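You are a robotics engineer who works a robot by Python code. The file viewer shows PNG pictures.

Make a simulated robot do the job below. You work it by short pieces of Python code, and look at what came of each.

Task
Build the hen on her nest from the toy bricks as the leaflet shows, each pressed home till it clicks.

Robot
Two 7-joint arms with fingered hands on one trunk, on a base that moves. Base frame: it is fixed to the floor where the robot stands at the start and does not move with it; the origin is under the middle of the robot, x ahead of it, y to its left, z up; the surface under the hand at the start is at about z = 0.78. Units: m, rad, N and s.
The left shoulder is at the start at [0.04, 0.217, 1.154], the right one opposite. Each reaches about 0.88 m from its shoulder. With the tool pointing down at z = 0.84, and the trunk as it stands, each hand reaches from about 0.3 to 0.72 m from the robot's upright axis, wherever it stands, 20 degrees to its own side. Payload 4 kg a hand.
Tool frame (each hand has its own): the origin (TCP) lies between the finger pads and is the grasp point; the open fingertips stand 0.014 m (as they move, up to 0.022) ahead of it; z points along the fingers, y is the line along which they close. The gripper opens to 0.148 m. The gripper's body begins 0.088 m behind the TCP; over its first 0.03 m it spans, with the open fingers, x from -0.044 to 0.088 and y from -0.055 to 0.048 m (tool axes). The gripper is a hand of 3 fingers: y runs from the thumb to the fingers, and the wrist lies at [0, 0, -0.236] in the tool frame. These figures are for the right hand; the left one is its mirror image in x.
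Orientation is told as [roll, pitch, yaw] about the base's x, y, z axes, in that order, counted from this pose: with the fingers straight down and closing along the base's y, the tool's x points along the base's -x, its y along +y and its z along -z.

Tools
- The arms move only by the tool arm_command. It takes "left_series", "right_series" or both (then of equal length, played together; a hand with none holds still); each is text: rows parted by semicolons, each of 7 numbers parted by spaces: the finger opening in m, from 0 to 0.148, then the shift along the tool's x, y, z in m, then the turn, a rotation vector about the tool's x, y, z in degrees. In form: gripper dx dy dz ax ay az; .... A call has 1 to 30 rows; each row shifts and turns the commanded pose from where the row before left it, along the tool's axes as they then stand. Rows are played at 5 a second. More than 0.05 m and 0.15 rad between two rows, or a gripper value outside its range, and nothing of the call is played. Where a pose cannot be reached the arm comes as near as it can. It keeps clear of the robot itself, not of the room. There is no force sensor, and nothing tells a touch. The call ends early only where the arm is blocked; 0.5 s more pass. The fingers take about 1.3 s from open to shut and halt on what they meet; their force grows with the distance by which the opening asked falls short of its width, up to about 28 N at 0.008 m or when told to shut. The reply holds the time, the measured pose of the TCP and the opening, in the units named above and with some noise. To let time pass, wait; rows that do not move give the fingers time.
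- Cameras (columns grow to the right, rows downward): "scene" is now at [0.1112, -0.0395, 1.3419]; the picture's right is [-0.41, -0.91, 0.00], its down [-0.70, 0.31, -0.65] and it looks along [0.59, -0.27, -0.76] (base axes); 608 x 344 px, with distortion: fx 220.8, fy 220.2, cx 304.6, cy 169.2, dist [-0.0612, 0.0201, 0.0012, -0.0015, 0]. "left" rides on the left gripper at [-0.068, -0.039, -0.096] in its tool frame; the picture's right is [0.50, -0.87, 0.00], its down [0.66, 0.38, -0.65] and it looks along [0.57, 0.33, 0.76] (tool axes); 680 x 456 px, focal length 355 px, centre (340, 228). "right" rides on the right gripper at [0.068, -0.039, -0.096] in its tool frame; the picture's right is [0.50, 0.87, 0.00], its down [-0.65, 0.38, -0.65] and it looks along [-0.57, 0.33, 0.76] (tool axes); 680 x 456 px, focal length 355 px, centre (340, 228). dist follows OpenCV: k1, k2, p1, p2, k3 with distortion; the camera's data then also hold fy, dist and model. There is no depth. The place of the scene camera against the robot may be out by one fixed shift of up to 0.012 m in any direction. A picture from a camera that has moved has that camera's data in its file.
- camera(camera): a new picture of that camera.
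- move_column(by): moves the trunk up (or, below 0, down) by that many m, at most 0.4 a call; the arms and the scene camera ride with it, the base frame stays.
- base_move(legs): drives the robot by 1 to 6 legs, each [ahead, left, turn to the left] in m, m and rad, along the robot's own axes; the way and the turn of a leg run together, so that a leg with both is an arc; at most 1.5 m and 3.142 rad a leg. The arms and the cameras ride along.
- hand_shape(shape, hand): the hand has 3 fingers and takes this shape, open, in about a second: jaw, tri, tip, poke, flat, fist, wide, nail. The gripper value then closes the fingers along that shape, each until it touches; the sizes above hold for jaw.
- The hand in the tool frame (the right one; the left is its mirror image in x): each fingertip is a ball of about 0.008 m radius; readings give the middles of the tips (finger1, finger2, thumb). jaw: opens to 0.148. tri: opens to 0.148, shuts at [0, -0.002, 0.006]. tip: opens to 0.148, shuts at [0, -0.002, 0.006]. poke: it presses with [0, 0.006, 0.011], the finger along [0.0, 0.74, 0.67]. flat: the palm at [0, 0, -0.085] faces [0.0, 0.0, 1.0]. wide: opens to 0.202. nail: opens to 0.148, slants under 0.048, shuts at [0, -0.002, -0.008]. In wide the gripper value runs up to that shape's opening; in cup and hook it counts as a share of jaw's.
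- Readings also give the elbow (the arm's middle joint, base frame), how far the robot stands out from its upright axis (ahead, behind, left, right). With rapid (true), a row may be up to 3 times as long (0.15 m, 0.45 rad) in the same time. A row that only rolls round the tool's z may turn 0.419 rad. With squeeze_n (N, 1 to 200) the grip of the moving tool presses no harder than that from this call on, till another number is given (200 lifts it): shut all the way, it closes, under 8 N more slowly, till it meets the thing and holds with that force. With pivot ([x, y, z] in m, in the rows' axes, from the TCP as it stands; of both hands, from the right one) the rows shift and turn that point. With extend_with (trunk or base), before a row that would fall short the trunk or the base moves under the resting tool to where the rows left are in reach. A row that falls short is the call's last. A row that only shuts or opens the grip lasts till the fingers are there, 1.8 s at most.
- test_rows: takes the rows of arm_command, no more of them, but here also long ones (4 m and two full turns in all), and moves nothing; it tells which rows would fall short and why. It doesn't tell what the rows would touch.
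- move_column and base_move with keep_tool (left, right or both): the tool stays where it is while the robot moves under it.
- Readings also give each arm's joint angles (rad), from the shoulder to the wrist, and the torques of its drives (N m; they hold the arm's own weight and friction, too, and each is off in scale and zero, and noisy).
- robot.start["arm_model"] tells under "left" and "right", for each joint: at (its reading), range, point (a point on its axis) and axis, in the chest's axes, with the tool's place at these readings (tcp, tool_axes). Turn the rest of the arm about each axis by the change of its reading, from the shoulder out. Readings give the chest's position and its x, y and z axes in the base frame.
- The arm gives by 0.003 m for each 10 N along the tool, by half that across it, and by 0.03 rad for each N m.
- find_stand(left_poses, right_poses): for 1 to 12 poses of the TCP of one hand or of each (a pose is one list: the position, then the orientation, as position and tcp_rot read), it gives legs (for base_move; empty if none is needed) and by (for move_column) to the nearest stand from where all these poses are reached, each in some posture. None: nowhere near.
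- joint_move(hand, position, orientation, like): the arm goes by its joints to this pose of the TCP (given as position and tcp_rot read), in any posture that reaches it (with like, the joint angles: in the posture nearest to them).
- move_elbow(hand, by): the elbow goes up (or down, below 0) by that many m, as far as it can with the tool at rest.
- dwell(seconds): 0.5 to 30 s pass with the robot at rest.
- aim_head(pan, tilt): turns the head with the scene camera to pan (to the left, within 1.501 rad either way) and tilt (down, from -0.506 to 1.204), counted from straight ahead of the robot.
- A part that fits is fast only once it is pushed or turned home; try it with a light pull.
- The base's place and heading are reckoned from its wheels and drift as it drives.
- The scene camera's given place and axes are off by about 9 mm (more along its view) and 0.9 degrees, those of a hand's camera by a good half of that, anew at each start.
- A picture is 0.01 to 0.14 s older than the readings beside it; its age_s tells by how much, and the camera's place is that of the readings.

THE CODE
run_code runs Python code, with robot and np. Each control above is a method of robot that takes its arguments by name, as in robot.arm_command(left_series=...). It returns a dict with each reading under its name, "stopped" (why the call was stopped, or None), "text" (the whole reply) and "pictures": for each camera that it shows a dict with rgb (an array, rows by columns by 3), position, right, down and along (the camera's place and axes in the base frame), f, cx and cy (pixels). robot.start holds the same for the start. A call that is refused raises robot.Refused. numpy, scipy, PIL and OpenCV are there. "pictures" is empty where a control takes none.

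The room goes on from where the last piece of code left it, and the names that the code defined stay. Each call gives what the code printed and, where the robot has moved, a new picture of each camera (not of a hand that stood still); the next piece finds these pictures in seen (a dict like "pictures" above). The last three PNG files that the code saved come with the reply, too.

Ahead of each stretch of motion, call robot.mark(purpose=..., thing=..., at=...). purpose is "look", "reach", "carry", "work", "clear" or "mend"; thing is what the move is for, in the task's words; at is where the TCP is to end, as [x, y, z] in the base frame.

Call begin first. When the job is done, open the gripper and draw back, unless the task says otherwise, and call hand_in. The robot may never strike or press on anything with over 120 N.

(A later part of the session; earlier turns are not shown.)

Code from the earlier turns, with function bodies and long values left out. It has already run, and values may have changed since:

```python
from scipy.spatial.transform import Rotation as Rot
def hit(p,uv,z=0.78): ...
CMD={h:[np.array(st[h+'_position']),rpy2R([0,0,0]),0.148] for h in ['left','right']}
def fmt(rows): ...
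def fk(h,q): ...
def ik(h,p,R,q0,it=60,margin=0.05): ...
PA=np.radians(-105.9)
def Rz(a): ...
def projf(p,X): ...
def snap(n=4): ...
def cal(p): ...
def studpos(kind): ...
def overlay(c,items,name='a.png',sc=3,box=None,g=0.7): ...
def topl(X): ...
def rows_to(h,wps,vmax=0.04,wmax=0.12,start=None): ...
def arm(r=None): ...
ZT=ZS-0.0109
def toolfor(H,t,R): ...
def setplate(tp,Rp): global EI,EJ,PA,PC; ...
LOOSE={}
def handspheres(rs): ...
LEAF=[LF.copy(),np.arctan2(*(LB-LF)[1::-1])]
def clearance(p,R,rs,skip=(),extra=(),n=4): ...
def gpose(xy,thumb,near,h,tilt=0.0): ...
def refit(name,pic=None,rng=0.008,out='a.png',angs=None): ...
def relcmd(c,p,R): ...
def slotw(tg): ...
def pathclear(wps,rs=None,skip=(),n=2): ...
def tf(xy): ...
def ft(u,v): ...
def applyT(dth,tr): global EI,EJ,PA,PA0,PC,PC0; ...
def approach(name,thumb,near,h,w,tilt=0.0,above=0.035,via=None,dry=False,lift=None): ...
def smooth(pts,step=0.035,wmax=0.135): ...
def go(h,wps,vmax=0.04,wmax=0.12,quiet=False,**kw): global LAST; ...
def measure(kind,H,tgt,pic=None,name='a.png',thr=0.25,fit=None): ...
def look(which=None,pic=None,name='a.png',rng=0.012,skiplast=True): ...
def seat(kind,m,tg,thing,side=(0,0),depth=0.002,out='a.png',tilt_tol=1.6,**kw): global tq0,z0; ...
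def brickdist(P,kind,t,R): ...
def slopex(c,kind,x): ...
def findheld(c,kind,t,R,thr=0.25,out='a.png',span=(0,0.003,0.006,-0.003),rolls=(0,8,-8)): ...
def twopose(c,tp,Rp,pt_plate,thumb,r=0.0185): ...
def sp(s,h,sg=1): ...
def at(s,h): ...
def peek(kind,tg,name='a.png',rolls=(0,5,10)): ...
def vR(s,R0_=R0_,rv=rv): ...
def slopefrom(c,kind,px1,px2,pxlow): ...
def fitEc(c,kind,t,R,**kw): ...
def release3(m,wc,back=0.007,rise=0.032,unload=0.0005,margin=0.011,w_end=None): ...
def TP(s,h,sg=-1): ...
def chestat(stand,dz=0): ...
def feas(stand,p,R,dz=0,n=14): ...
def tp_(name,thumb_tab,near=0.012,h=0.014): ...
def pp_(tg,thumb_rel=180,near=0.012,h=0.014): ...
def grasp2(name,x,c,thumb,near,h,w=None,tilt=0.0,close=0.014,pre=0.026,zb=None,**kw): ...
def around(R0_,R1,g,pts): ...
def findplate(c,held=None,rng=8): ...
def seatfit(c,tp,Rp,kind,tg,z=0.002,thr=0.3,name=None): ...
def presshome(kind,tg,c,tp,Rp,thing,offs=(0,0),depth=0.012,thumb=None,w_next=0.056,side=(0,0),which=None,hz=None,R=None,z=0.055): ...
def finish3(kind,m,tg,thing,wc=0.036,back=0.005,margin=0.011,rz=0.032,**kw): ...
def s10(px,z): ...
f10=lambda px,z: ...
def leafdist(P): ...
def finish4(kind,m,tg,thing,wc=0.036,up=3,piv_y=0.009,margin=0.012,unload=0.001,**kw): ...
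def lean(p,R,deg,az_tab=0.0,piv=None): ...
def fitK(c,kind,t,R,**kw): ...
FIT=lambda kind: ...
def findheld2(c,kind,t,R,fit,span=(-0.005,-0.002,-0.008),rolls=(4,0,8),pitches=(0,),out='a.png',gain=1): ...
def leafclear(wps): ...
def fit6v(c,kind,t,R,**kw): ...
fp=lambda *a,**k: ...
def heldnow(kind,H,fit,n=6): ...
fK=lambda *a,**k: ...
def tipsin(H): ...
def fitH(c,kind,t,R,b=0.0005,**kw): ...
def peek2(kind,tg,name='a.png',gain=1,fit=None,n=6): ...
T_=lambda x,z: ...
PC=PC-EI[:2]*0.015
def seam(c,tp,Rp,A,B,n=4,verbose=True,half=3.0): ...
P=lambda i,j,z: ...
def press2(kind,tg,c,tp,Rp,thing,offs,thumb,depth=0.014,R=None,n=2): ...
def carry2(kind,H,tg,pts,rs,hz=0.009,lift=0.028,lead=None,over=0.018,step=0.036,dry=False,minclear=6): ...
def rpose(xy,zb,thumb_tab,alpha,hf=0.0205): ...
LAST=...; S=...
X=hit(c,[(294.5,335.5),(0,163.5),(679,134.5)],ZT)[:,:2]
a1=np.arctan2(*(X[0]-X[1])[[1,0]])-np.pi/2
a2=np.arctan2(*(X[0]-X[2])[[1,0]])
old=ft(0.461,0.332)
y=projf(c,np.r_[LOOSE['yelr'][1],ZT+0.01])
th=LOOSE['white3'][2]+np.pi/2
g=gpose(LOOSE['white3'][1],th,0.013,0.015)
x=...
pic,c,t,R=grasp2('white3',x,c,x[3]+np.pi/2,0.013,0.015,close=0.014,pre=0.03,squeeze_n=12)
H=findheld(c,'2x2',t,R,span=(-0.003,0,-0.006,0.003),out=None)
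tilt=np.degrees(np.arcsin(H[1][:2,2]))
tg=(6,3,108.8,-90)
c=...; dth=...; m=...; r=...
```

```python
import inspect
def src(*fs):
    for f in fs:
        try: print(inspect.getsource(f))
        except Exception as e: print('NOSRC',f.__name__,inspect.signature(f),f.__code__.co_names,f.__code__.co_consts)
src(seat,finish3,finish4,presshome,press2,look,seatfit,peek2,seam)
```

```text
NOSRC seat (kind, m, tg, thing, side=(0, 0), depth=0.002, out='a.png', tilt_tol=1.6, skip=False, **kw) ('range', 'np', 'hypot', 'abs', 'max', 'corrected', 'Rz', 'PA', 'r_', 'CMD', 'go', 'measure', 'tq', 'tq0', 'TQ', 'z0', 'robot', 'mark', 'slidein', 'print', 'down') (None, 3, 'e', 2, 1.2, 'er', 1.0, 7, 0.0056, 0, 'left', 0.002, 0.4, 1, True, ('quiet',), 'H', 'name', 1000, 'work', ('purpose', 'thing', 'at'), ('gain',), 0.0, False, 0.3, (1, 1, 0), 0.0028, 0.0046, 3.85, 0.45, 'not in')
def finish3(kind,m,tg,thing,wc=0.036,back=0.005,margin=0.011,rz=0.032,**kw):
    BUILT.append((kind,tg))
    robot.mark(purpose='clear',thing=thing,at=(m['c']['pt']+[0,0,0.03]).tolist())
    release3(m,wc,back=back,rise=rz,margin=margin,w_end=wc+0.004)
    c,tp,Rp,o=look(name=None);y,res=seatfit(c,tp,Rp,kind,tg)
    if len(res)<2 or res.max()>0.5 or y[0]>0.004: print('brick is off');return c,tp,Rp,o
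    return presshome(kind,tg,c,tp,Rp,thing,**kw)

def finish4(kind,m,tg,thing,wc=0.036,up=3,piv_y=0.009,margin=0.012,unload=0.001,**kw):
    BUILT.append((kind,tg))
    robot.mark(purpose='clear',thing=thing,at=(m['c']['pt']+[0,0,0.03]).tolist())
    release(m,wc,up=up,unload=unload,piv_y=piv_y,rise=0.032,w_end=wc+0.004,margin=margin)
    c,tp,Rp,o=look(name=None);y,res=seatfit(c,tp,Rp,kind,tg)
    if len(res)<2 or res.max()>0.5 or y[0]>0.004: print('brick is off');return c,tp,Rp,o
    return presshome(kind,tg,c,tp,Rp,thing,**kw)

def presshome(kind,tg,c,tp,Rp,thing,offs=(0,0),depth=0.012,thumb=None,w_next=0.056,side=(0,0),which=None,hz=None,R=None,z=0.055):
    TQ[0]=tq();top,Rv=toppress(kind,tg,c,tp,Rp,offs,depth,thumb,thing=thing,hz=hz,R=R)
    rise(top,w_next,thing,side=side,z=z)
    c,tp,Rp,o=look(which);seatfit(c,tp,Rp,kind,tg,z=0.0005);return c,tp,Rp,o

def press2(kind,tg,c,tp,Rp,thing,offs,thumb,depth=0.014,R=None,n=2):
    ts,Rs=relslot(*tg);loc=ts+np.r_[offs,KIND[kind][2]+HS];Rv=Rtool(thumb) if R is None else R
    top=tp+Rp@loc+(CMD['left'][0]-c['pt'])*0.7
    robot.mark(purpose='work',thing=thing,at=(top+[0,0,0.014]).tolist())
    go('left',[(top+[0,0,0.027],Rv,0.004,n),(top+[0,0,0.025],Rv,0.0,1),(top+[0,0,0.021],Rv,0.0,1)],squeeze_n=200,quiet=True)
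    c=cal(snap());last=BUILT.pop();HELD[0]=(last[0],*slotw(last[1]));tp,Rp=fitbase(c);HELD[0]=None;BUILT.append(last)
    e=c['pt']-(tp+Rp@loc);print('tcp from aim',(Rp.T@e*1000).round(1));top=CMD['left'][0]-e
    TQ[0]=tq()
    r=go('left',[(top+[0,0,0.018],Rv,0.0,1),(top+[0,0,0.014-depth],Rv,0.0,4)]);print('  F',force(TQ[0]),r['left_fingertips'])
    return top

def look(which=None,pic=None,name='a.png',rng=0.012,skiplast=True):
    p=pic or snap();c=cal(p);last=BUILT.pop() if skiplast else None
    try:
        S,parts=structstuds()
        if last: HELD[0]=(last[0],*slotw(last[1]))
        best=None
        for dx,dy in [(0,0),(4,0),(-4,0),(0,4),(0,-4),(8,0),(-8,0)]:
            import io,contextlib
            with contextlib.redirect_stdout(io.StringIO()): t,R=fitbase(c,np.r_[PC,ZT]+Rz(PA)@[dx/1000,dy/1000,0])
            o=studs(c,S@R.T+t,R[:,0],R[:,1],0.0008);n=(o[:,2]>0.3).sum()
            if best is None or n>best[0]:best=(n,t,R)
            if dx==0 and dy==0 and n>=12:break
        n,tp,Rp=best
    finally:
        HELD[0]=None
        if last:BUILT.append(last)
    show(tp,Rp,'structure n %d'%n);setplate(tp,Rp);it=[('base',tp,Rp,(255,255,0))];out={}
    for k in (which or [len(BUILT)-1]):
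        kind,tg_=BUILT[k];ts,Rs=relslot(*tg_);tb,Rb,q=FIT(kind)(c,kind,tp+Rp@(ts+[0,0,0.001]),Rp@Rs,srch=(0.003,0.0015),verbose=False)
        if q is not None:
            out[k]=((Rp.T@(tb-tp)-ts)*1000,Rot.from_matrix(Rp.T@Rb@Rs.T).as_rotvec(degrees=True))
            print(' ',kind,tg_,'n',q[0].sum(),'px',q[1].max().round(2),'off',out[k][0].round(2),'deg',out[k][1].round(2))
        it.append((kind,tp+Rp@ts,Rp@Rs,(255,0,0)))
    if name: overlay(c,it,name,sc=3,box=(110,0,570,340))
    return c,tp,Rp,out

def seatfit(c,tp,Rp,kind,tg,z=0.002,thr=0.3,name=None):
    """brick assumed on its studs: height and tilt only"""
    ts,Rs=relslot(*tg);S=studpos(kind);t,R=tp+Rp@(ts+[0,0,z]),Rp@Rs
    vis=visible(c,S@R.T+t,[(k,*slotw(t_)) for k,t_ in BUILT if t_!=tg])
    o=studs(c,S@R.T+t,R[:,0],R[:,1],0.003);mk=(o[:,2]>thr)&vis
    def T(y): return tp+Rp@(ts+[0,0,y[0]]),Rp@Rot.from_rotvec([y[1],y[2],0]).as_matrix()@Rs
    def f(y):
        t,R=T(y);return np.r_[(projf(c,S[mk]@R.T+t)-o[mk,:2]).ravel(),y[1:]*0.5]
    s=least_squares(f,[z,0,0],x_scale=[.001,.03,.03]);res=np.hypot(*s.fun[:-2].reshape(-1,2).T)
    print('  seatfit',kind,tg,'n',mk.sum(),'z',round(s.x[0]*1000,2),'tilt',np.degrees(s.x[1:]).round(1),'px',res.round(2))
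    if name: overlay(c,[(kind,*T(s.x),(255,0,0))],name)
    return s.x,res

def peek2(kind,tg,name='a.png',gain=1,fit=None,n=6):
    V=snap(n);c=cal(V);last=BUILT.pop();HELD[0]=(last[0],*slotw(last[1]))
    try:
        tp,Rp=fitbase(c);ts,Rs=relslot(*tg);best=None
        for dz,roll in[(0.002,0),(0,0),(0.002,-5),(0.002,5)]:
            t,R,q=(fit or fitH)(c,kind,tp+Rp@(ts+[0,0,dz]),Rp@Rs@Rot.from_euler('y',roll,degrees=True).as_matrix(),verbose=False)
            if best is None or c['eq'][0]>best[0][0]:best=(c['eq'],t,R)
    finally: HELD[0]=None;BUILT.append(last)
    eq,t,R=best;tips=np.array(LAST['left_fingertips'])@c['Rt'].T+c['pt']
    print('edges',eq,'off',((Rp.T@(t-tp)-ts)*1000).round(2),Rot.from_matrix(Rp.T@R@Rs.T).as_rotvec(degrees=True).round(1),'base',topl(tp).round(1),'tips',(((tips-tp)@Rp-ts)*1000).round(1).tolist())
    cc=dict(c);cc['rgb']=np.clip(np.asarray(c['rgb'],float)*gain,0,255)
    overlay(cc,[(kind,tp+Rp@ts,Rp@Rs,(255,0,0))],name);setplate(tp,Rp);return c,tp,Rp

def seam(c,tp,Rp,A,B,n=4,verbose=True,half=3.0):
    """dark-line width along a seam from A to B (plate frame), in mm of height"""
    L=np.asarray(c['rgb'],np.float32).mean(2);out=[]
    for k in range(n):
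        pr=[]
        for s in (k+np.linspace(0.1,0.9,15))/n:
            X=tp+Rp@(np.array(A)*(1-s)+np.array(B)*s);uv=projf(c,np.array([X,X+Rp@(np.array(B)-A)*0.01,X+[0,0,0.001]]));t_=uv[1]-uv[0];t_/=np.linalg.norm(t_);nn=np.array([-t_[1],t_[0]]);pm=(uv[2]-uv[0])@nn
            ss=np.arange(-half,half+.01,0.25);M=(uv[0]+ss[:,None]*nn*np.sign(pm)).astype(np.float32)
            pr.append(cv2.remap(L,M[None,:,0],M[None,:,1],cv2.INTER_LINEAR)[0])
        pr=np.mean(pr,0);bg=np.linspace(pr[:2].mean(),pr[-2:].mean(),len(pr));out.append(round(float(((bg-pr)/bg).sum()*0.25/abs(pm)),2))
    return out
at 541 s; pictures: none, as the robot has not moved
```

```python
thing='second white 2x2 brick'
m,ok=seat('2x2',m,tg,thing,depth=0.001)
print(ok,m['e'],m['er'])
```

```text
OFF mm [ 0.39 -1.09  6.27] deg [-0.39  0.   -0.04] | n (4, 0.06) in hand [-0.1  8.3 21.3] | base [0.9 0.6] 0.4 [ 0.08 -0.12  0.06]
  F [2.  1.6 2.1]
OFF mm [-0.08  0.25  3.53] deg [-0.08 -0.09 -0.14] | n (4, 0.02) in hand [-0.   8.5 21.3] | base [0.4 0.2] -0.2 [ 0.1  -0.14 -0.08]
t 543.4 stop None pos [ 0.5184 -0.0935  0.9177] err mm [ 0.6 -0.2  4. ] rot err deg [-0.37  0.51  0.17] w 0.0252
  F [ 1.   2.8 -6.1] [ 4.21  0.35  3.4   1.75  0.02 -0.25 -0.08] [[-0.0219, 0.0095, 0.0051], [0.02, 0.0087, 0.0051], [0.0001, -0.0117, 0.0032]]
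OFF mm [0.14 0.37 2.88] deg [ 0.62 -0.3  -0.16] | n (4, 0.06) in hand [-0.   8.8 20.7] | base [ 0.7 -0.8] 0.5 [-0.08 -0.09  0.02]
True [0.1379 0.3705 2.8803] [ 0.6222 -0.3019 -0.1553]
at 543 s; pictures: scene, left, a.png
```

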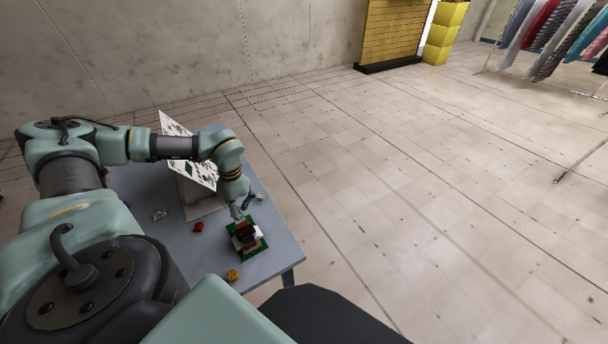

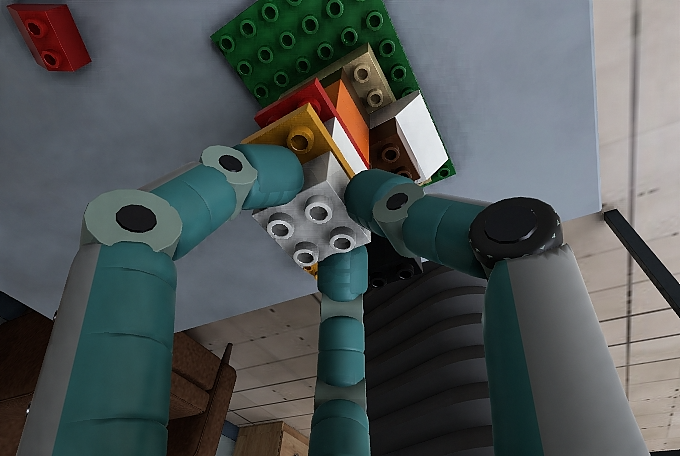

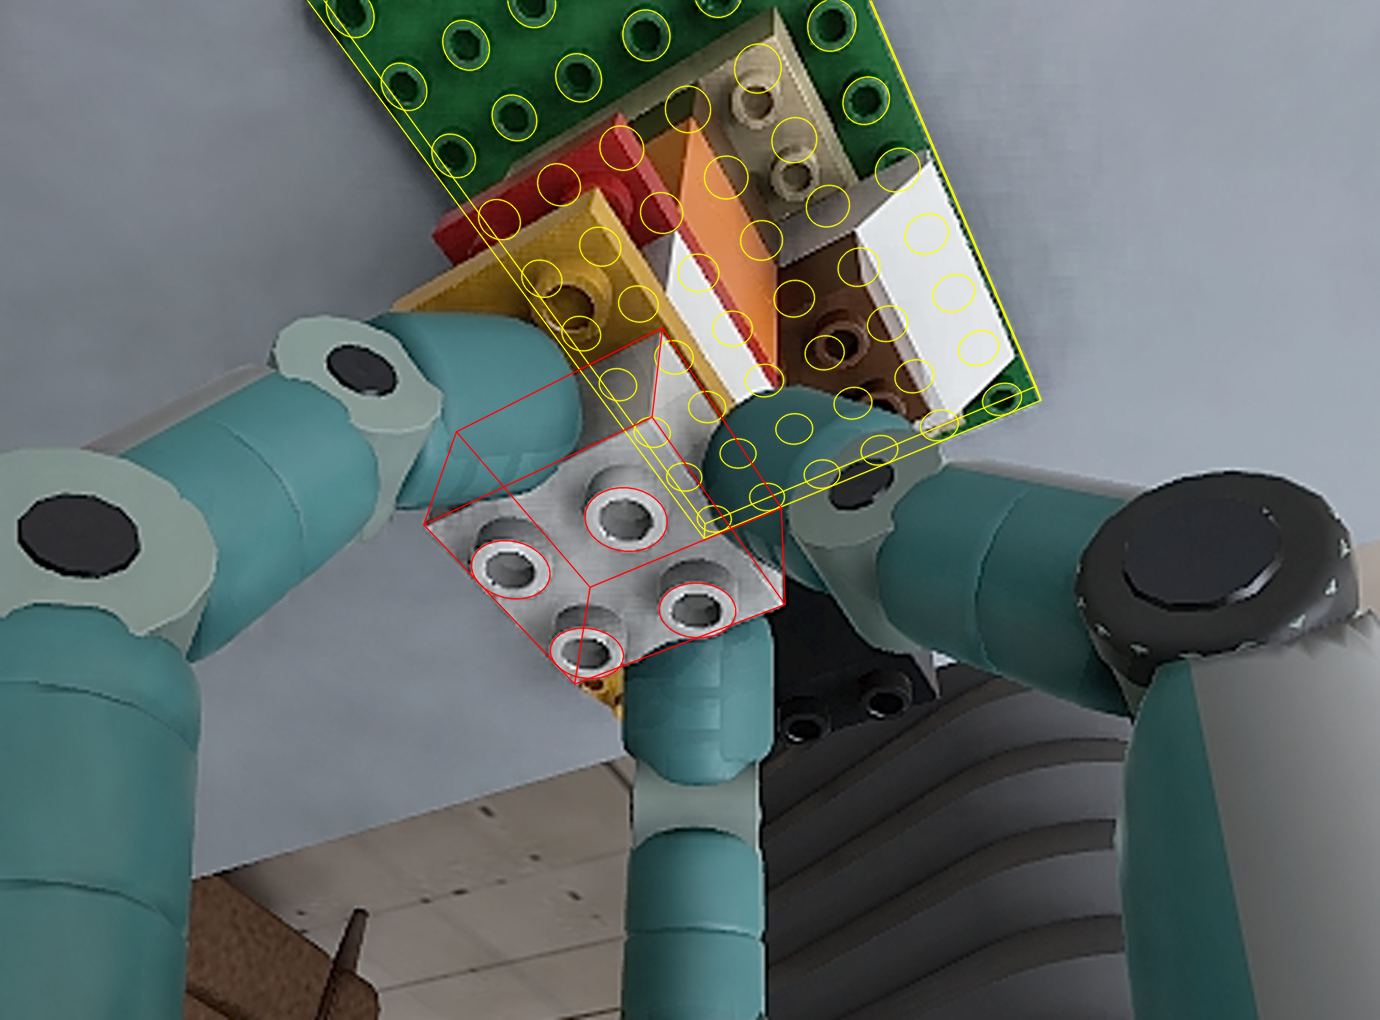

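```python
c,tp,Rp,o=finish3('2x2',m,tg,thing,back=0.004,thumb=PA-np.pi/2,which=[16,15],z=0.05,depth=0.014,offs=(0,-0.001))
```

```text
t 545.5 stop None pos [ 0.5166 -0.093   0.9506] err mm [ 1.5 -0.4 -0.1] rot err deg [-0.16  0.17  0.29] w 0.0411
  q [1.518, 1.515, -1.787, 2.086, -2.211, 1.676, -0.316] elbow [0.762, -0.1748, 1.2549] tips [[-0.0256, 0.0135, 0.0064], [0.0242, 0.0137, 0.0053], [0.0002, -0.0267, 0.0066]]
structure n 23 plate frame mm [-2.   -1.43  0.86] rpy [ 0.01  0.22 -0.02]
  2x2 (6, 3, 108.8, -90) n 4 px 0.07 off [-0.19 -0.12  2.91] deg [ 0.35 -0.04  0.07]
  seatfit 2x2 (6, 3, 108.8, -90) n 3 z 2.99 tilt [ 0.7 -0.4] px [0.11 0.18 0.08]
t 548.5 stop None pos [ 0.526  -0.0953  0.931 ] err mm [ 0.1  0.  12.3] rot err deg [-0.34  0.79 -0.  ] w 0.0
  F [  0.9   4.1 -29.7] [[-0.0052, 0.0047, 0.0062], [0.0049, 0.005, 0.0064], [0.0003, -0.0033, 0.004]]
  q [1.506, 1.602, -1.719, 2.143, -2.19, 1.662, -0.337] elbow [0.7943, -0.1722, 1.2585] tips [[-0.0309, 0.0179, 0.0061], [0.0309, 0.0184, 0.006], [0.0, -0.0348, 0.0058]]
structure n 23 plate frame mm [ 1.75  0.89 -0.33] rpy [-0.01  0.16  0.04]
  2x2 (6, 3, 108.8, -90) n 4 px 0.02 off [0.05 0.05 0.16] deg [ 0.02  0.12 -0.16]
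  p2x3 (6.5, 3, 102.4, 90) n 2 px 0.0 off [ 0.15 -0.21  0.8 ] deg [-0.4   0.29 -0.05]
  seatfit 2x2 (6, 3, 108.8, -90) n 4 z 0.15 tilt [-0.1  0.2] px [0.07 0.01 0.04 0.07]
at 550 s; pictures: scene, left, a.png
```

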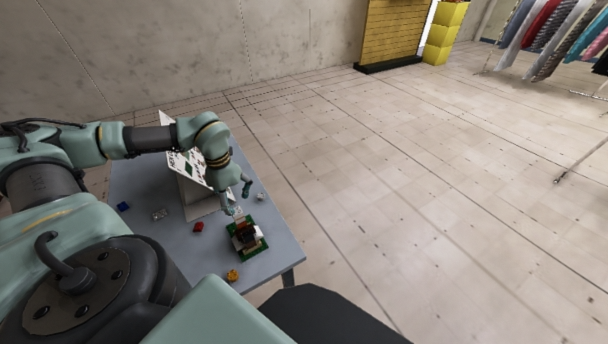

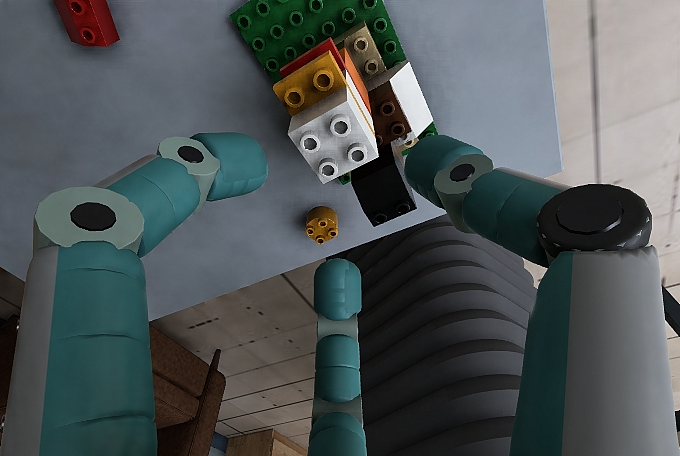

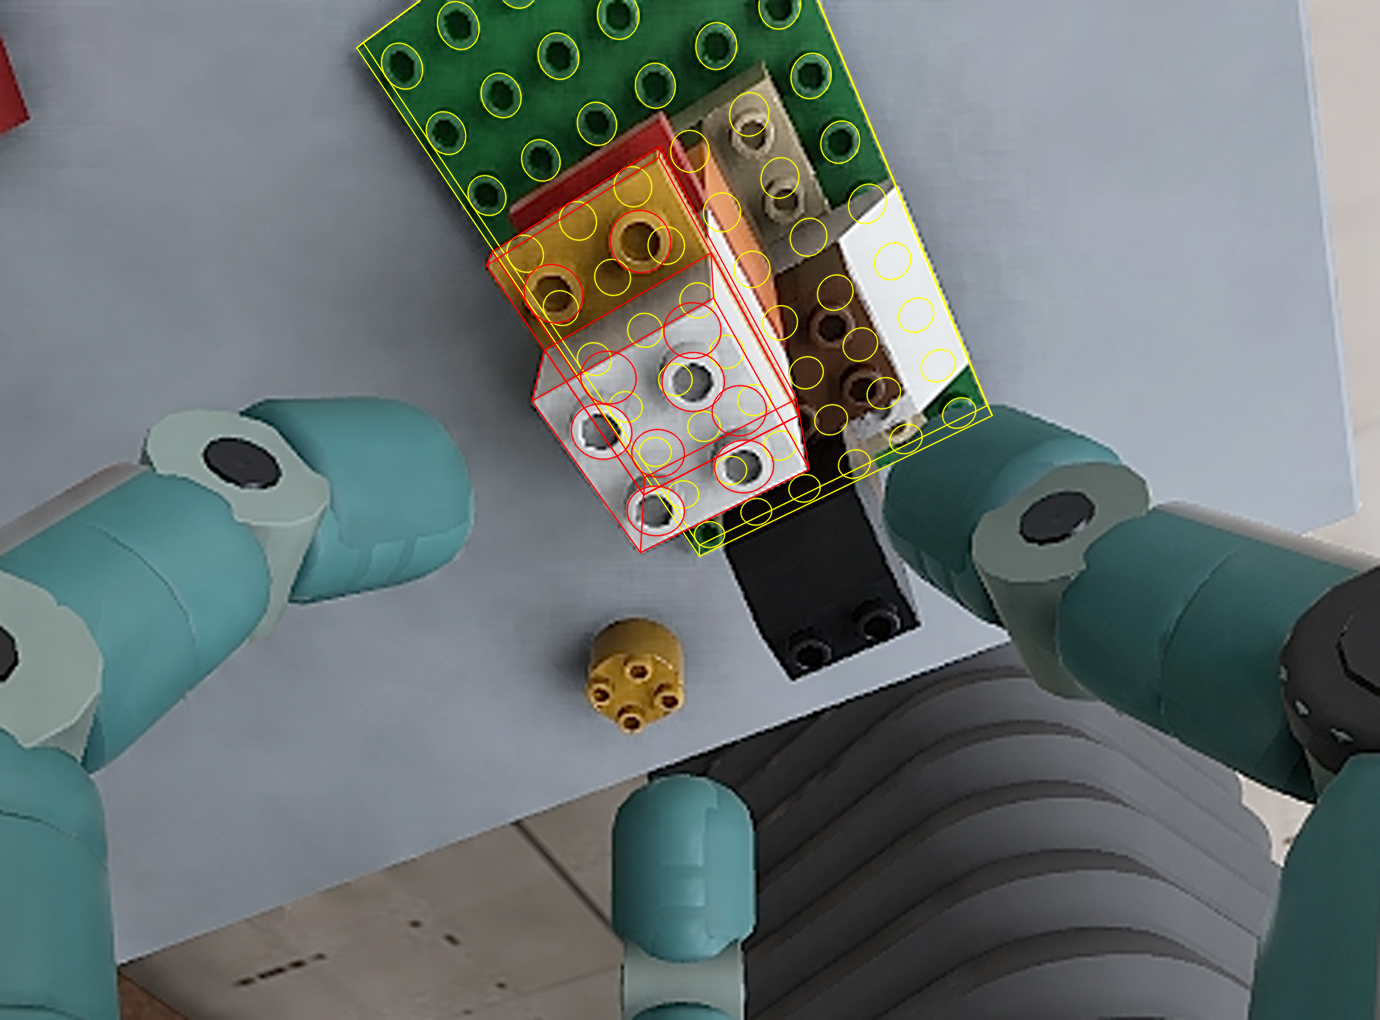

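```python
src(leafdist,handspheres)
th=LOOSE['red'][2]
print('thumb table',np.degrees(th-LEAF[1])%360, tf(LOOSE['red'][1]) if callable(tf) else None)
def pr_lean(xy,th,near,h,pitch,roll):
    p,R=gpose(xy,th,near,h);piv=p+R@[0,0.0117,0.006]
    dR=Rot.from_rotvec(np.radians(pitch)*R[:,0]+np.radians(roll)*R[:,1]).as_matrix()
    return piv+dR@(p-piv),dR@R
for pitch in(-15,-10,0,5,10,15):
    for roll in(-6,-3,0,3,6):
        p,R=pr_lean(LOOSE['red'][1],th,0.017,0.012,pitch,roll)
        wr=p+R@[0,0,-0.236]
        print(pitch,roll,'wrist',np.round(tf(wr[:2]),3),clearance(p,R,[0.036]*3,skip=['red'],n=2))
```

```text
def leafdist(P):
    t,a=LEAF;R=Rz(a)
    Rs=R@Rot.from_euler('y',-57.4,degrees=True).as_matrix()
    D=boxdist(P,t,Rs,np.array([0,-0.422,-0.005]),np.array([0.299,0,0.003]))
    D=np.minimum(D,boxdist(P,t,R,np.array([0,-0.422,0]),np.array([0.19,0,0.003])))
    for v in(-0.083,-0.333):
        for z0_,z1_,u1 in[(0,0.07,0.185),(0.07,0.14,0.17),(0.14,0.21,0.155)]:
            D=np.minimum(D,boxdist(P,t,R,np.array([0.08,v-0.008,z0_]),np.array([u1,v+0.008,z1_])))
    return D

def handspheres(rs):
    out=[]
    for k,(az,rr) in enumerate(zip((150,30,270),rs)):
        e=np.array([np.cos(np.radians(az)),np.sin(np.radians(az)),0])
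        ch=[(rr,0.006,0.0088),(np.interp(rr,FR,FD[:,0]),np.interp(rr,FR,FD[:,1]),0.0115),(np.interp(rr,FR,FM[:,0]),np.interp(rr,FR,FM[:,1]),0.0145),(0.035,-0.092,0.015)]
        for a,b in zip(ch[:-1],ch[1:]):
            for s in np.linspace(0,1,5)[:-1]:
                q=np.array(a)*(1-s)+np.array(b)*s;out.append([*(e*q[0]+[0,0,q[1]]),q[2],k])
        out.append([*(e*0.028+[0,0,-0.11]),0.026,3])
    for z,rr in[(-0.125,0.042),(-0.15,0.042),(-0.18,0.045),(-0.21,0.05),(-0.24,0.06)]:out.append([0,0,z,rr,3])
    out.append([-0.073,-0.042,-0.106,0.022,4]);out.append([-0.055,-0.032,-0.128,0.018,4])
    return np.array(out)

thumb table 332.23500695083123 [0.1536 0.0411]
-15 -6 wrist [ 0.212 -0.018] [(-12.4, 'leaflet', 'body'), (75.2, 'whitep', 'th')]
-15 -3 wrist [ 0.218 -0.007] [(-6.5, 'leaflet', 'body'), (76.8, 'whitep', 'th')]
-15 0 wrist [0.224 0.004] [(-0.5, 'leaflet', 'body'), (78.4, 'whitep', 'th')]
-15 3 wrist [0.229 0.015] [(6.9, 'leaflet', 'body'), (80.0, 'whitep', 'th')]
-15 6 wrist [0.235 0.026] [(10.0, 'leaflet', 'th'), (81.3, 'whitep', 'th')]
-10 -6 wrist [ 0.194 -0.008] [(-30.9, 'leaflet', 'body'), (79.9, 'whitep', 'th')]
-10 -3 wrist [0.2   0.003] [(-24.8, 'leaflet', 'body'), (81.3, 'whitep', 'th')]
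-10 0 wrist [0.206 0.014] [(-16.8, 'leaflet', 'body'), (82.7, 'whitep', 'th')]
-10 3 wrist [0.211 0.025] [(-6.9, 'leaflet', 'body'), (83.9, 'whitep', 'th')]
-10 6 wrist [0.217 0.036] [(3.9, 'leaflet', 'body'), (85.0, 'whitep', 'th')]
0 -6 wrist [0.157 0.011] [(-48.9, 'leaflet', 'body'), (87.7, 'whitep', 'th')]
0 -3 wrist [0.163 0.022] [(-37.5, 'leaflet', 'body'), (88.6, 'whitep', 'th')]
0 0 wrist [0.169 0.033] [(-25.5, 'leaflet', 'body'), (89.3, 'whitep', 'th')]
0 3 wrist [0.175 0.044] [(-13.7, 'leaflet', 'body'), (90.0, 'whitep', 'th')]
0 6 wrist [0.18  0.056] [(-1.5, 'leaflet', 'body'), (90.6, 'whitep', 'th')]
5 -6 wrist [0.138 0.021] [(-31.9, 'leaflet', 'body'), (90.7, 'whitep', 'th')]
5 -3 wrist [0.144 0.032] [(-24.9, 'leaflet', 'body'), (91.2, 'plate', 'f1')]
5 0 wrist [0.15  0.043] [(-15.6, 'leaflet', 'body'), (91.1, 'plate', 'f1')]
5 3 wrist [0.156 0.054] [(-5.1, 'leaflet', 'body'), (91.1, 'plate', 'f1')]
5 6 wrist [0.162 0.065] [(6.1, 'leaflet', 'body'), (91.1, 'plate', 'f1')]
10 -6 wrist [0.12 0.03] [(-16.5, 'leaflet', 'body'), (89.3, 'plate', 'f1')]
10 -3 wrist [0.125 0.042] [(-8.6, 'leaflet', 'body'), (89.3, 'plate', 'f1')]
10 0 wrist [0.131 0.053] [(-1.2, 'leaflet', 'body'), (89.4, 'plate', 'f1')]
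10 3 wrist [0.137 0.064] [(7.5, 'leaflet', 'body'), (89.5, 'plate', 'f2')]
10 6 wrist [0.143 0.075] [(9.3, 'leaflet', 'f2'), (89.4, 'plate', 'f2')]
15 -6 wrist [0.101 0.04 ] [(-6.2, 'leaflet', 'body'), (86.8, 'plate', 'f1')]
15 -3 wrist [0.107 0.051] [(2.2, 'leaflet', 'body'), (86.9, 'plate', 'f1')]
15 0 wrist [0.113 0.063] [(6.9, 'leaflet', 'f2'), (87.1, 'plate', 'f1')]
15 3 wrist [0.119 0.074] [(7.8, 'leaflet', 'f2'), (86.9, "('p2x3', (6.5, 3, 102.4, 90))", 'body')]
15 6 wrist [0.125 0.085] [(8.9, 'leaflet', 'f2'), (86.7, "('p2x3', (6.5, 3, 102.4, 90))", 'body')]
at 550 s; pictures: none, as the robot has not moved
```

```python
def bodyclear(p,R):
    Sp=handspheres([0.03]*3);Sp=Sp[Sp[:,4]>=3];return round((leafdist(Sp[:,:3]@R.T+p)-Sp[:,3]).min()*1000,1)
for pitch,roll in[(12,5),(15,3),(15,4),(17,2),(18,3),(20,0),(20,2)]:
    p,R=pr_lean(LOOSE['red'][1],th,0.0155,0.0115,pitch,roll)
    print(pitch,roll,bodyclear(p,R),[bodyclear(p-R[:,2]*d,R) for d in(0.02,0.04,0.08)],clearance(p,R,[0.031]*3,skip=['red'],n=1))
PITCH,ROLL=16,3.5
gp,gR=pr_lean(LOOSE['red'][1],th,0.0155,0.0115,PITCH,ROLL)
pre=gp-gR[:,2]*0.036
p0,R0_,w0=CMD['left'];print('now',tf(p0[:2]),p0[2],'pre',tf(pre[:2]),pre[2])
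via=around(R0_,gR,0.05,[(0.07,0.15,0.962,0.35),(0.135,0.115,0.91,0.75)])
wps=smooth(via+[(gp-gR[:,2]*0.06+np.r_[ft(0,0.008)-ft(0,0),0],gR,0.046),(pre,gR,0.046)],step=0.04)
print(len(wps),pathclear(wps),[bodyclear(w[0],w[1]) for w in wps])
print(robot.test_rows(left_series=fmt(rows_to('left',wps+[(gp,gR,0.046,1)])[0]))['text'])
```

```text
12 5 20.0 [np.float64(21.6), np.float64(20.9), np.float64(28.0)] [(11.4, 'leaflet', 'f2')]
15 3 20.1 [np.float64(18.3), np.float64(19.0), np.float64(28.0)] [(10.8, 'leaflet', 'f2')]
15 4 23.0 [np.float64(20.6), np.float64(21.4), np.float64(31.0)] [(11.0, 'leaflet', 'f2')]
17 2 20.1 [np.float64(17.3), np.float64(19.0), np.float64(28.6)] [(10.4, 'leaflet', 'f2')]
18 3 22.4 [np.float64(20.2), np.float64(22.6), np.float64(33.2)] [(10.7, 'leaflet', 'f2')]
20 0 17.4 [np.float64(15.1), np.float64(17.8), np.float64(27.2)] [(9.9, 'leaflet', 'f2')]
20 2 21.0 [np.float64(19.5), np.float64(22.6), np.float64(33.3)] [(10.3, 'leaflet', 'f2')]
now [0.0123 0.1498] 0.9687225028485199 pre [0.1579 0.0418] 0.8346112228873924
21 [(16.8, 'red', 'f1', 20), (20.8, 'leaflet', 'body', 20)] [np.float64(155.9), np.float64(142.5), np.float64(128.8), np.float64(116.1), np.float64(104.9), np.float64(95.9), np.float64(89.9), np.float64(86.9), np.float64(86.5), np.float64(88.9), np.float64(93.7), np.float64(99.4), np.float64(103.8), np.float64(96.0), np.float64(88.2), np.float64(79.3), np.float64(68.9), np.float64(57.7), np.float64(47.1), np.float64(32.9), np.float64(20.8)]
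every row is in reach
left fingertips at the last pose, as now bent (base frame): [[0.653, -0.216, 0.787], [0.609, -0.26, 0.791], [0.668, -0.273, 0.804]]
at 550 s; pictures: scene
```

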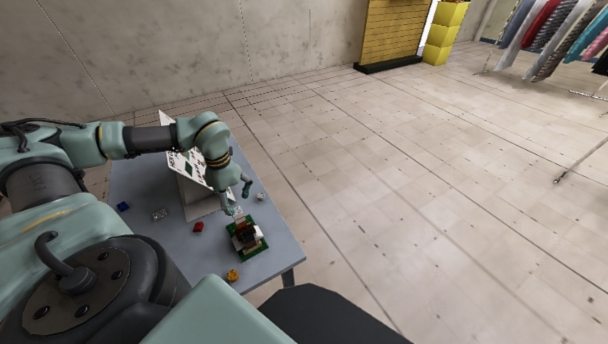

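```python
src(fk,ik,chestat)
print(robot.start['arm_model']['left'])
r=LAST;cp_=np.array(r['chest position']);cR=np.array(r['chest axes']).T
q=np.array(r['left_joint angles'])
for w in wps[::2]+[wps[-1],(gp,gR)]:
    q,ok=ik('left',cR.T@(w[0]-cp_),cR.T@w[1],q,margin=0.0)
o=fk('left',q);print(ok,q.round(2))
for k in range(3,7):
    P=cR@o[2][k]+cp_;print(k+1,np.round(tf(P[:2]),3),P[2].round(3),'leaf dist',leafdist(P[None])[0].round(3), (Rz(-LEAF[1])@cR@o[3][k]).round(2) if len(o)>3 else '')
```

```text
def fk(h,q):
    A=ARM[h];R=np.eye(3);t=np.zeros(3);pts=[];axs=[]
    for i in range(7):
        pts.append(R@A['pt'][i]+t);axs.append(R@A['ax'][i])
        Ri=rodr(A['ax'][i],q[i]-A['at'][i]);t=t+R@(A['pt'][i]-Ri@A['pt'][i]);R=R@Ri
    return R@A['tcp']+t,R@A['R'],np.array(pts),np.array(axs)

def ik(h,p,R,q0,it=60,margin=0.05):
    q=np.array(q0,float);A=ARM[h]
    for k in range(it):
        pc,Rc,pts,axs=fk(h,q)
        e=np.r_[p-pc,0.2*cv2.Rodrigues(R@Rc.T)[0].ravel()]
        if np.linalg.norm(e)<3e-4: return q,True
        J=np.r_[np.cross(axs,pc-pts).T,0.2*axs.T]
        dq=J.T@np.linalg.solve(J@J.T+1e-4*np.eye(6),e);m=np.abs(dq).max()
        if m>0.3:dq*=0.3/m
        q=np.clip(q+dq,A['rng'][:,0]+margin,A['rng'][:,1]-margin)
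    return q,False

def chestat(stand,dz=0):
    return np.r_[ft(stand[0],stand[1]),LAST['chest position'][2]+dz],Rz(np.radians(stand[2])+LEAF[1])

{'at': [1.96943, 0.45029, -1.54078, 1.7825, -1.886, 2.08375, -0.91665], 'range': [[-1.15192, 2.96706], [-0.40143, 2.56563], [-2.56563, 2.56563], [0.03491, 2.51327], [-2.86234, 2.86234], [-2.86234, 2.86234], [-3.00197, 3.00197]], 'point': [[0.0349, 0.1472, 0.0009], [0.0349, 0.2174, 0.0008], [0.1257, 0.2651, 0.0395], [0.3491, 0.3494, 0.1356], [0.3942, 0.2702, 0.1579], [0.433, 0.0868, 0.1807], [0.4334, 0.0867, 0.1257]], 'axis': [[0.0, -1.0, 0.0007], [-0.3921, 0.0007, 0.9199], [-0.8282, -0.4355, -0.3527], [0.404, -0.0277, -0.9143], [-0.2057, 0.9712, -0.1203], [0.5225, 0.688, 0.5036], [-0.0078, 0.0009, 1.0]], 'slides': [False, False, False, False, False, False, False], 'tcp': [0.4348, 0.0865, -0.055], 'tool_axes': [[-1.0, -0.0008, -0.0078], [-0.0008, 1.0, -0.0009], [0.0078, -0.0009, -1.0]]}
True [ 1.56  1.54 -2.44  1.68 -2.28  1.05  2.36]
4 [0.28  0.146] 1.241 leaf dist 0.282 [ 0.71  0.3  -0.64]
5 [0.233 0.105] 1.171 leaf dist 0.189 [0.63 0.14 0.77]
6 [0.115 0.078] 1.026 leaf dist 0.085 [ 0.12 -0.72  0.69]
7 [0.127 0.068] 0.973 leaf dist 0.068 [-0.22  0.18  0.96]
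at 550 s; pictures: none, as the robot has not moved
```

```python
thing='red slope brick'
robot.mark(purpose='reach',thing=thing,at=gp.tolist())
r=go('left',wps);arm()
x,c,scv=refit('red',rng=0.01,out=None)
y=slopex(c,'s2x2',x)
overlay(c,[('s2x2',np.r_[y[:2],y[2]-studpos('s2x2')[0,2]],Rz(y[3]),(0,255,0))],'a.png')
```

```text
t 554.9 stop None pos [ 0.6363 -0.2395  0.8335] err mm [ 0.8  0.2 -1.1] rot err deg [0.11 0.26 0.07] w 0.0452
  q [1.468, 1.628, -2.204, 1.787, -2.353, 1.223, 2.265] elbow [0.8095, -0.1677, 1.2486] tips [[-0.0275, 0.0145, 0.005], [0.0271, 0.0158, 0.0063], [0.0005, -0.0308, 0.0063]]
fit [ 0.6296 -0.2384  0.8033] -43.94 n [2] rms px 0.06
red score 0.59 moved mm [-1.6  0.8] deg 0.0 dz 0.0
s2x2 studs 2 [0.09 0.03] edge pts 69 med 0.1
slope [ 0.6289 -0.2387  0.8019] -43.7 tilt [-0.9  1.2]
at 555 s; pictures: scene, left, a.png
```

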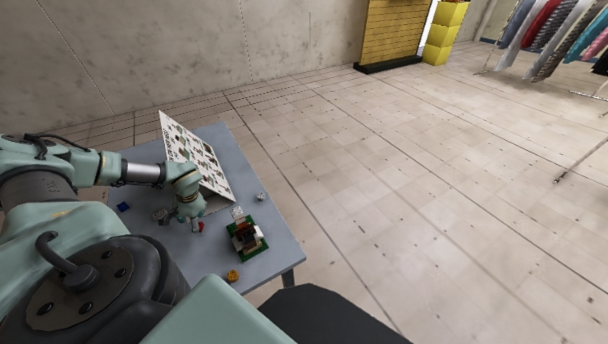

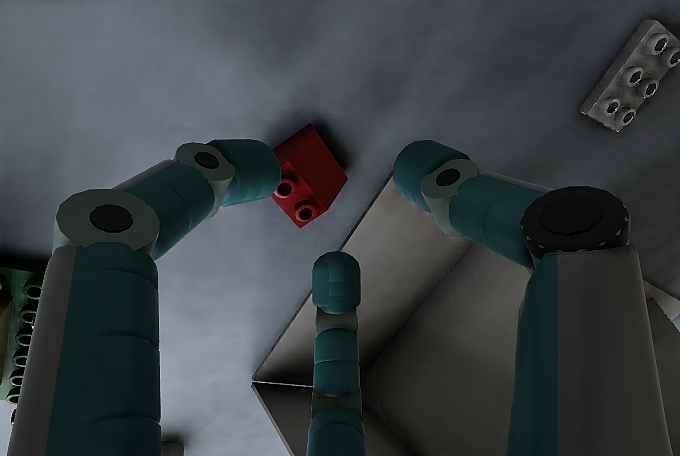

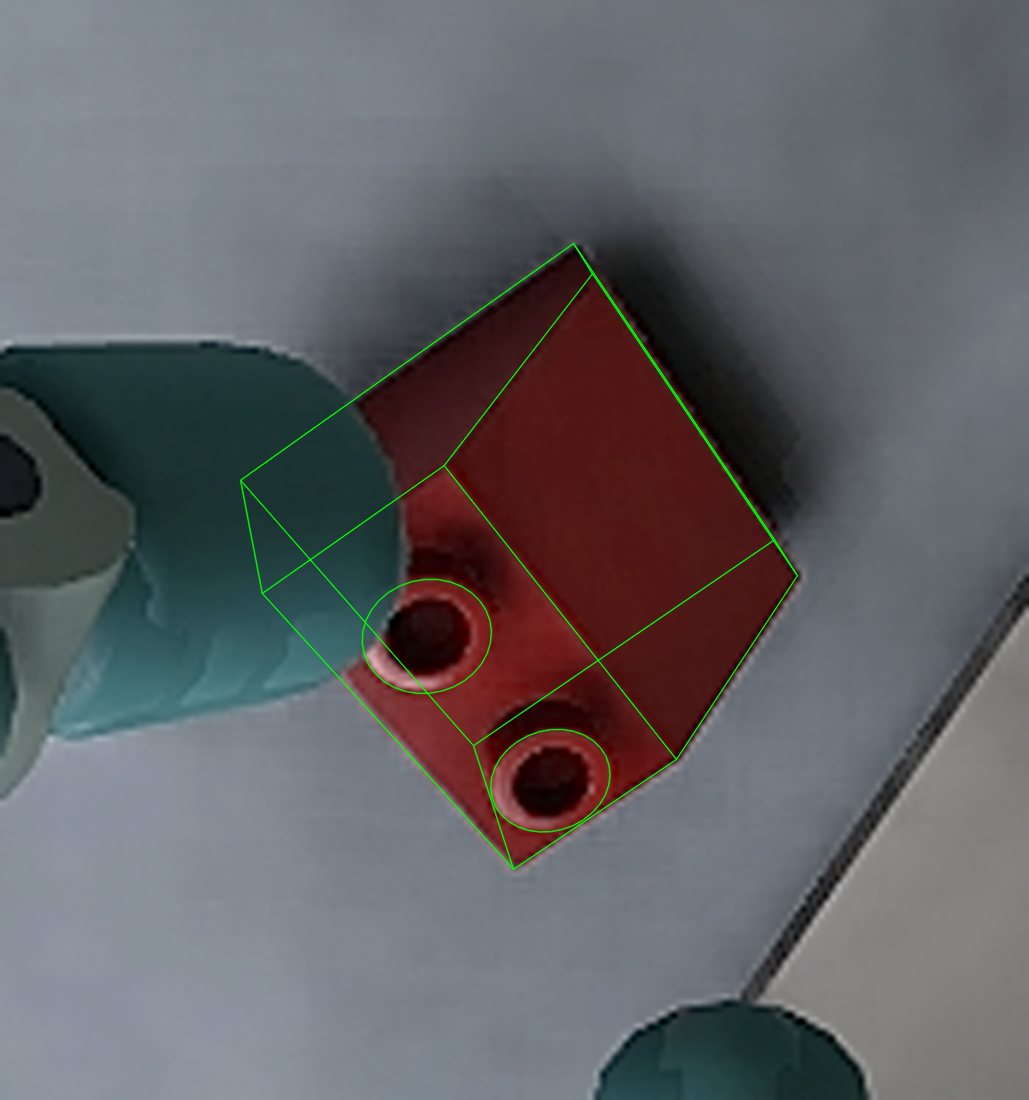

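```python
xy=(x[:2]*0.6+y[:2]*0.4);th=y[3]
gp,gR=pr_lean(xy,th,0.0155,0.0118,PITCH,ROLL);gp[2]-=0.0003
p,R=relcmd(c,gp,gR)
print('step',(p-CMD['left'][0])*1000, bodyclear(gp,gR))
r=go('left',[(p+[0,0,0.022]-R[:,2]*[1,1,0]*0.016,R,0.046,1),(p+[0,0,0.009]-R[:,2]*[1,1,0]*0.004,R,0.044,1),(p+[0,0,0.0015],R,0.041,1),(p,R,0.037,1),(p,R,0.020,1)],squeeze_n=15);arm()
pic=snap();c=cal(pic)
H=findheld2(c,'s2x2',np.r_[xy,ZT],Rz(th),fitH,span=(-0.002,0,-0.005),rolls=(0,4,-4),gain=1.5);tipsin(H)
tb=c['pt']+c['Rt']@H[0];Rb=c['Rt']@H[1];print(tb,Rot.from_matrix(Rz(th).T@Rb).as_rotvec(degrees=True))
```

```text
step [  4.4613  -7.5349 -33.9042] 22.1
t 557.4 stop None pos [ 0.6412 -0.2462  0.8001] err mm [ 1.2  1.  -0.6] rot err deg [-0.09  0.1  -0.16] w 0.0273
  q [1.393, 1.548, -2.265, 1.695, -2.299, 1.059, 2.358] elbow [0.7827, -0.1747, 1.2426] tips [[-0.0205, 0.005, 0.0041], [0.0206, 0.005, 0.0042], [0.0003, -0.0075, -0.0002]]
held: n 2 px [0.09 0.13] edges (57, 60) in hand [ 1.1  8.7 15.5] tilt [ 1.5 -9.6]
tips in brick frame [[2.1, 21.9, 11.3], [1.5, -19.2, 12.2], [13.4, 1.1, 18.2]]
[ 0.6365 -0.2448  0.7827] [-2.0314 -6.4505  0.3869]
at 557 s; pictures: scene, left, a.png
```

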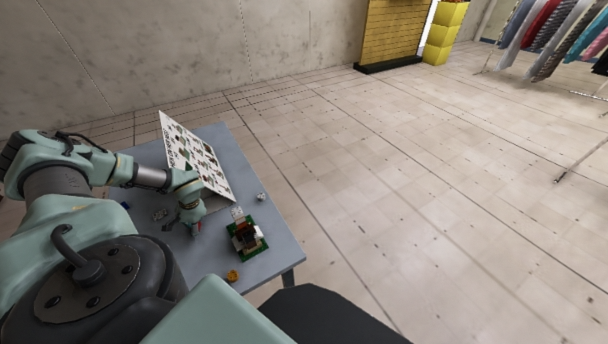

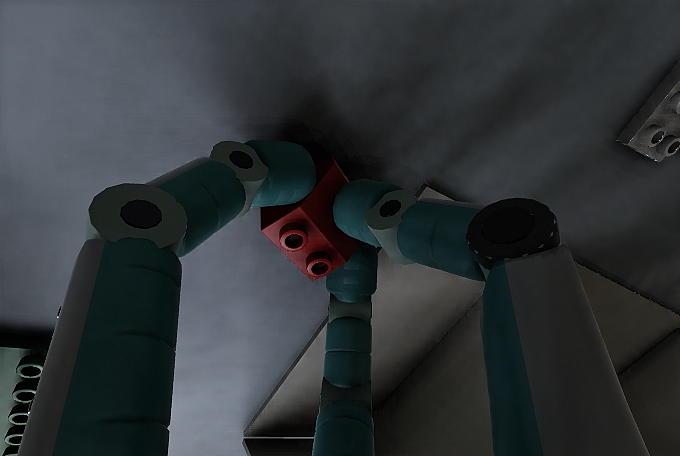

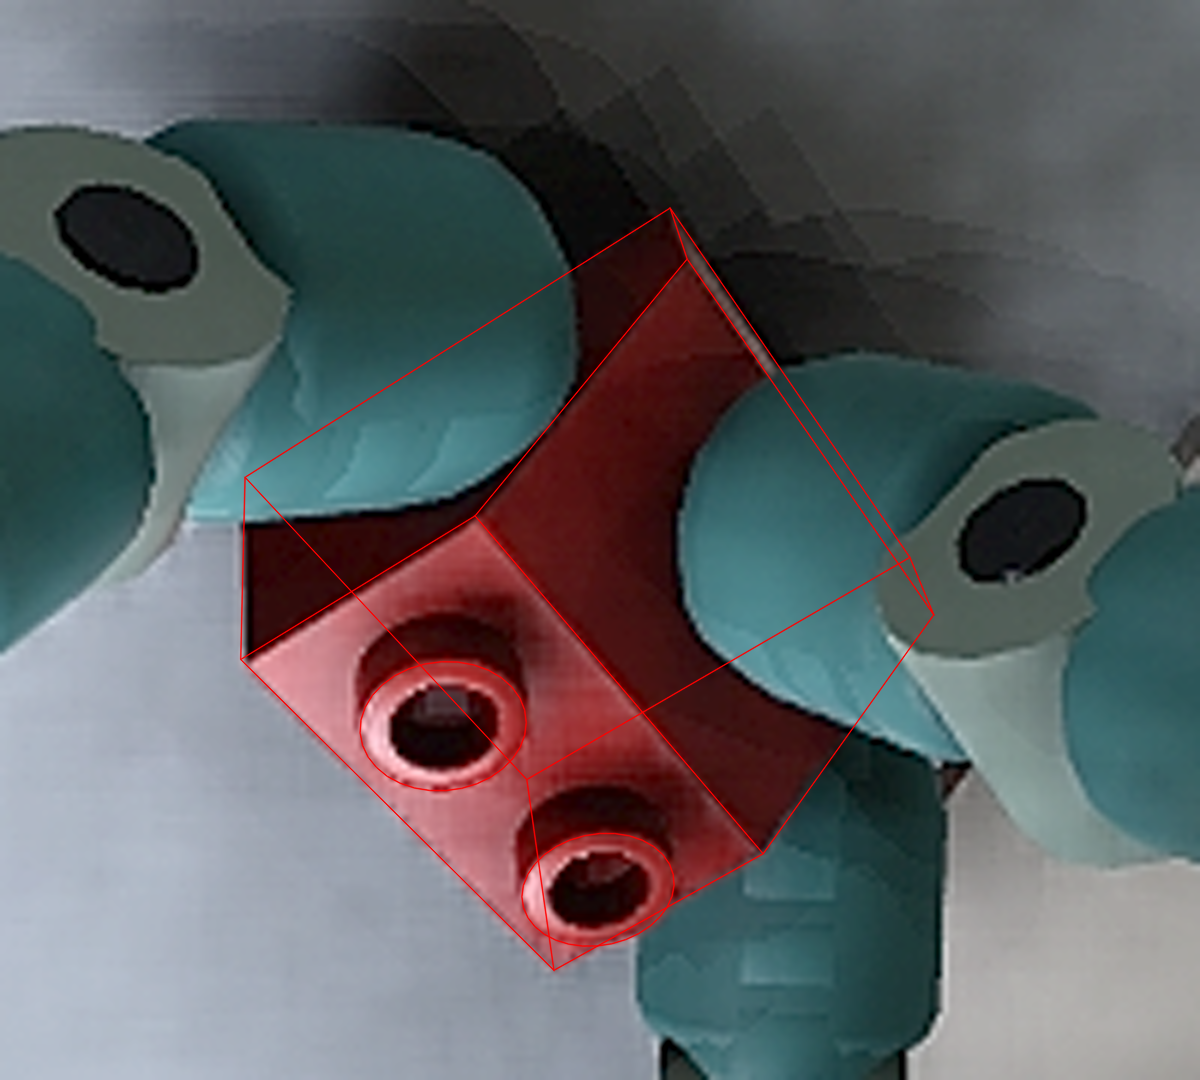

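```python
LOOSE0=dict(LOOSE);RED=LOOSE.pop('red')
tg=(6,3,128,0)
p0,R0_,g_=CMD['left']
print(tf(p0[:2]),[bodyclear(p0+[0,0,d],R0_) for d in(0,0.01,0.02,0.03)])
print(tf(slotw(tg)[0][:2]))
rs=[0.021,0.021,0.008]
pts=[(0.15,0.07,0.865,0.15),(0.11,0.125,0.935,0.5),(0.06,0.14,0.965,0.85)]
carry2('s2x2',H,tg,pts,rs,hz=0.010,lift=0.014,dry=True)
```

```text
[0.1643 0.0359] [np.float64(22.3), np.float64(19.6), np.float64(17.3), np.float64(15.7)]
[0.0144 0.1491]
12 [(14.2, "('2x2', (6, 3, 108.8, -90))", 'f1', 10), (18.8, 'leaflet', 'body', 0)] (np.float64(22.7), '(6, 3, 108.8, -90)', 8) leaflet 18.8 end [(-1.6, "('2x2', (6, 3, 108.8, -90))", 'f2'), (15.8, "('p2x3', (6.5, 3, 102.4, 90))", 'f1'), (21.9, "('2x2', (6, 3, 83.2, -90))", 'f1')]
every row is in reach
at 557 s; pictures: scene
```

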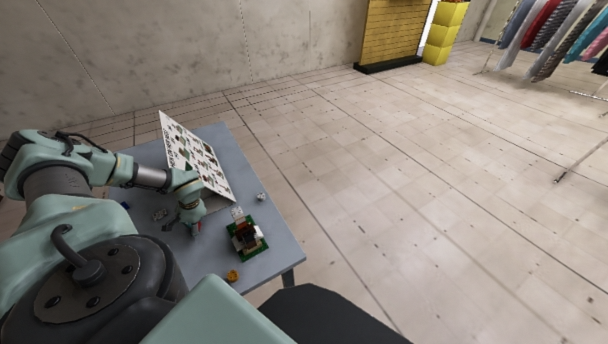

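```python
robot.mark(purpose='carry',thing=thing,at=toolfor(H,*slotw(tg))[0].tolist())
carry2('s2x2',H,tg,pts,rs,hz=0.010,lift=0.014)
pic=snap();c=cal(pic)
H=findheld2(c,'s2x2',c['pt']+c['Rt']@H[0],c['Rt']@H[1],fitH,span=(0,-0.002,0.002),rolls=(0,4,-4),gain=1.3,out='b.png');tipsin(H)
tp,Rp=findplate(c,('s2x2',c['pt']+c['Rt']@H[0],c['Rt']@H[1]));setplate(tp,Rp)
m=measure('s2x2',H,tg,pic=pic,fit=fitH)
```

```text
12 [(14.2, "('2x2', (6, 3, 108.8, -90))", 'f1', 10), (18.8, 'leaflet', 'body', 0)] (np.float64(22.7), '(6, 3, 108.8, -90)', 8) leaflet 18.8 end [(-1.6, "('2x2', (6, 3, 108.8, -90))", 'f2'), (15.8, "('p2x3', (6.5, 3, 102.4, 90))", 'f1'), (21.9, "('2x2', (6, 3, 83.2, -90))", 'f1')]
every row is in reach
t 560.5 stop None pos [ 0.5293 -0.104   0.9416] err mm [ 1.6 -1.2  0.9] rot err deg [ 0.06  0.17 -0.29] w 0.027
  q [1.363, 1.595, -1.73, 2.236, -2.433, 1.55, 1.436] elbow [0.7913, -0.1724, 1.2608] tips [[-0.0205, 0.005, 0.0041], [0.0206, 0.006, 0.0039], [0.0003, -0.0075, -0.0002]]
held: n 2 px [0.05 0.19] edges (55, 60) in hand [ 0.3  9.2 15.1] tilt [  2.1 -10.7]
tips in brick frame [[2.1, 21.2, 10.8], [1.1, -19.9, 12.3], [13.6, 0.7, 18.1]]
n 25 plate frame mm [-0.94 -0.85  0.33] rpy [-0.12  0.1  -0.25]
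OFF mm [-1.21  3.02 10.81] deg [ 0.47  1.12 -1.05] | n (2, 0.2) in hand [ 0.3  9.3 15.1] | base [0. 0.] 0.3 [ 0.12  0.09 -0.  ]
at 560 s; pictures: scene, left, b.png, a.png
```

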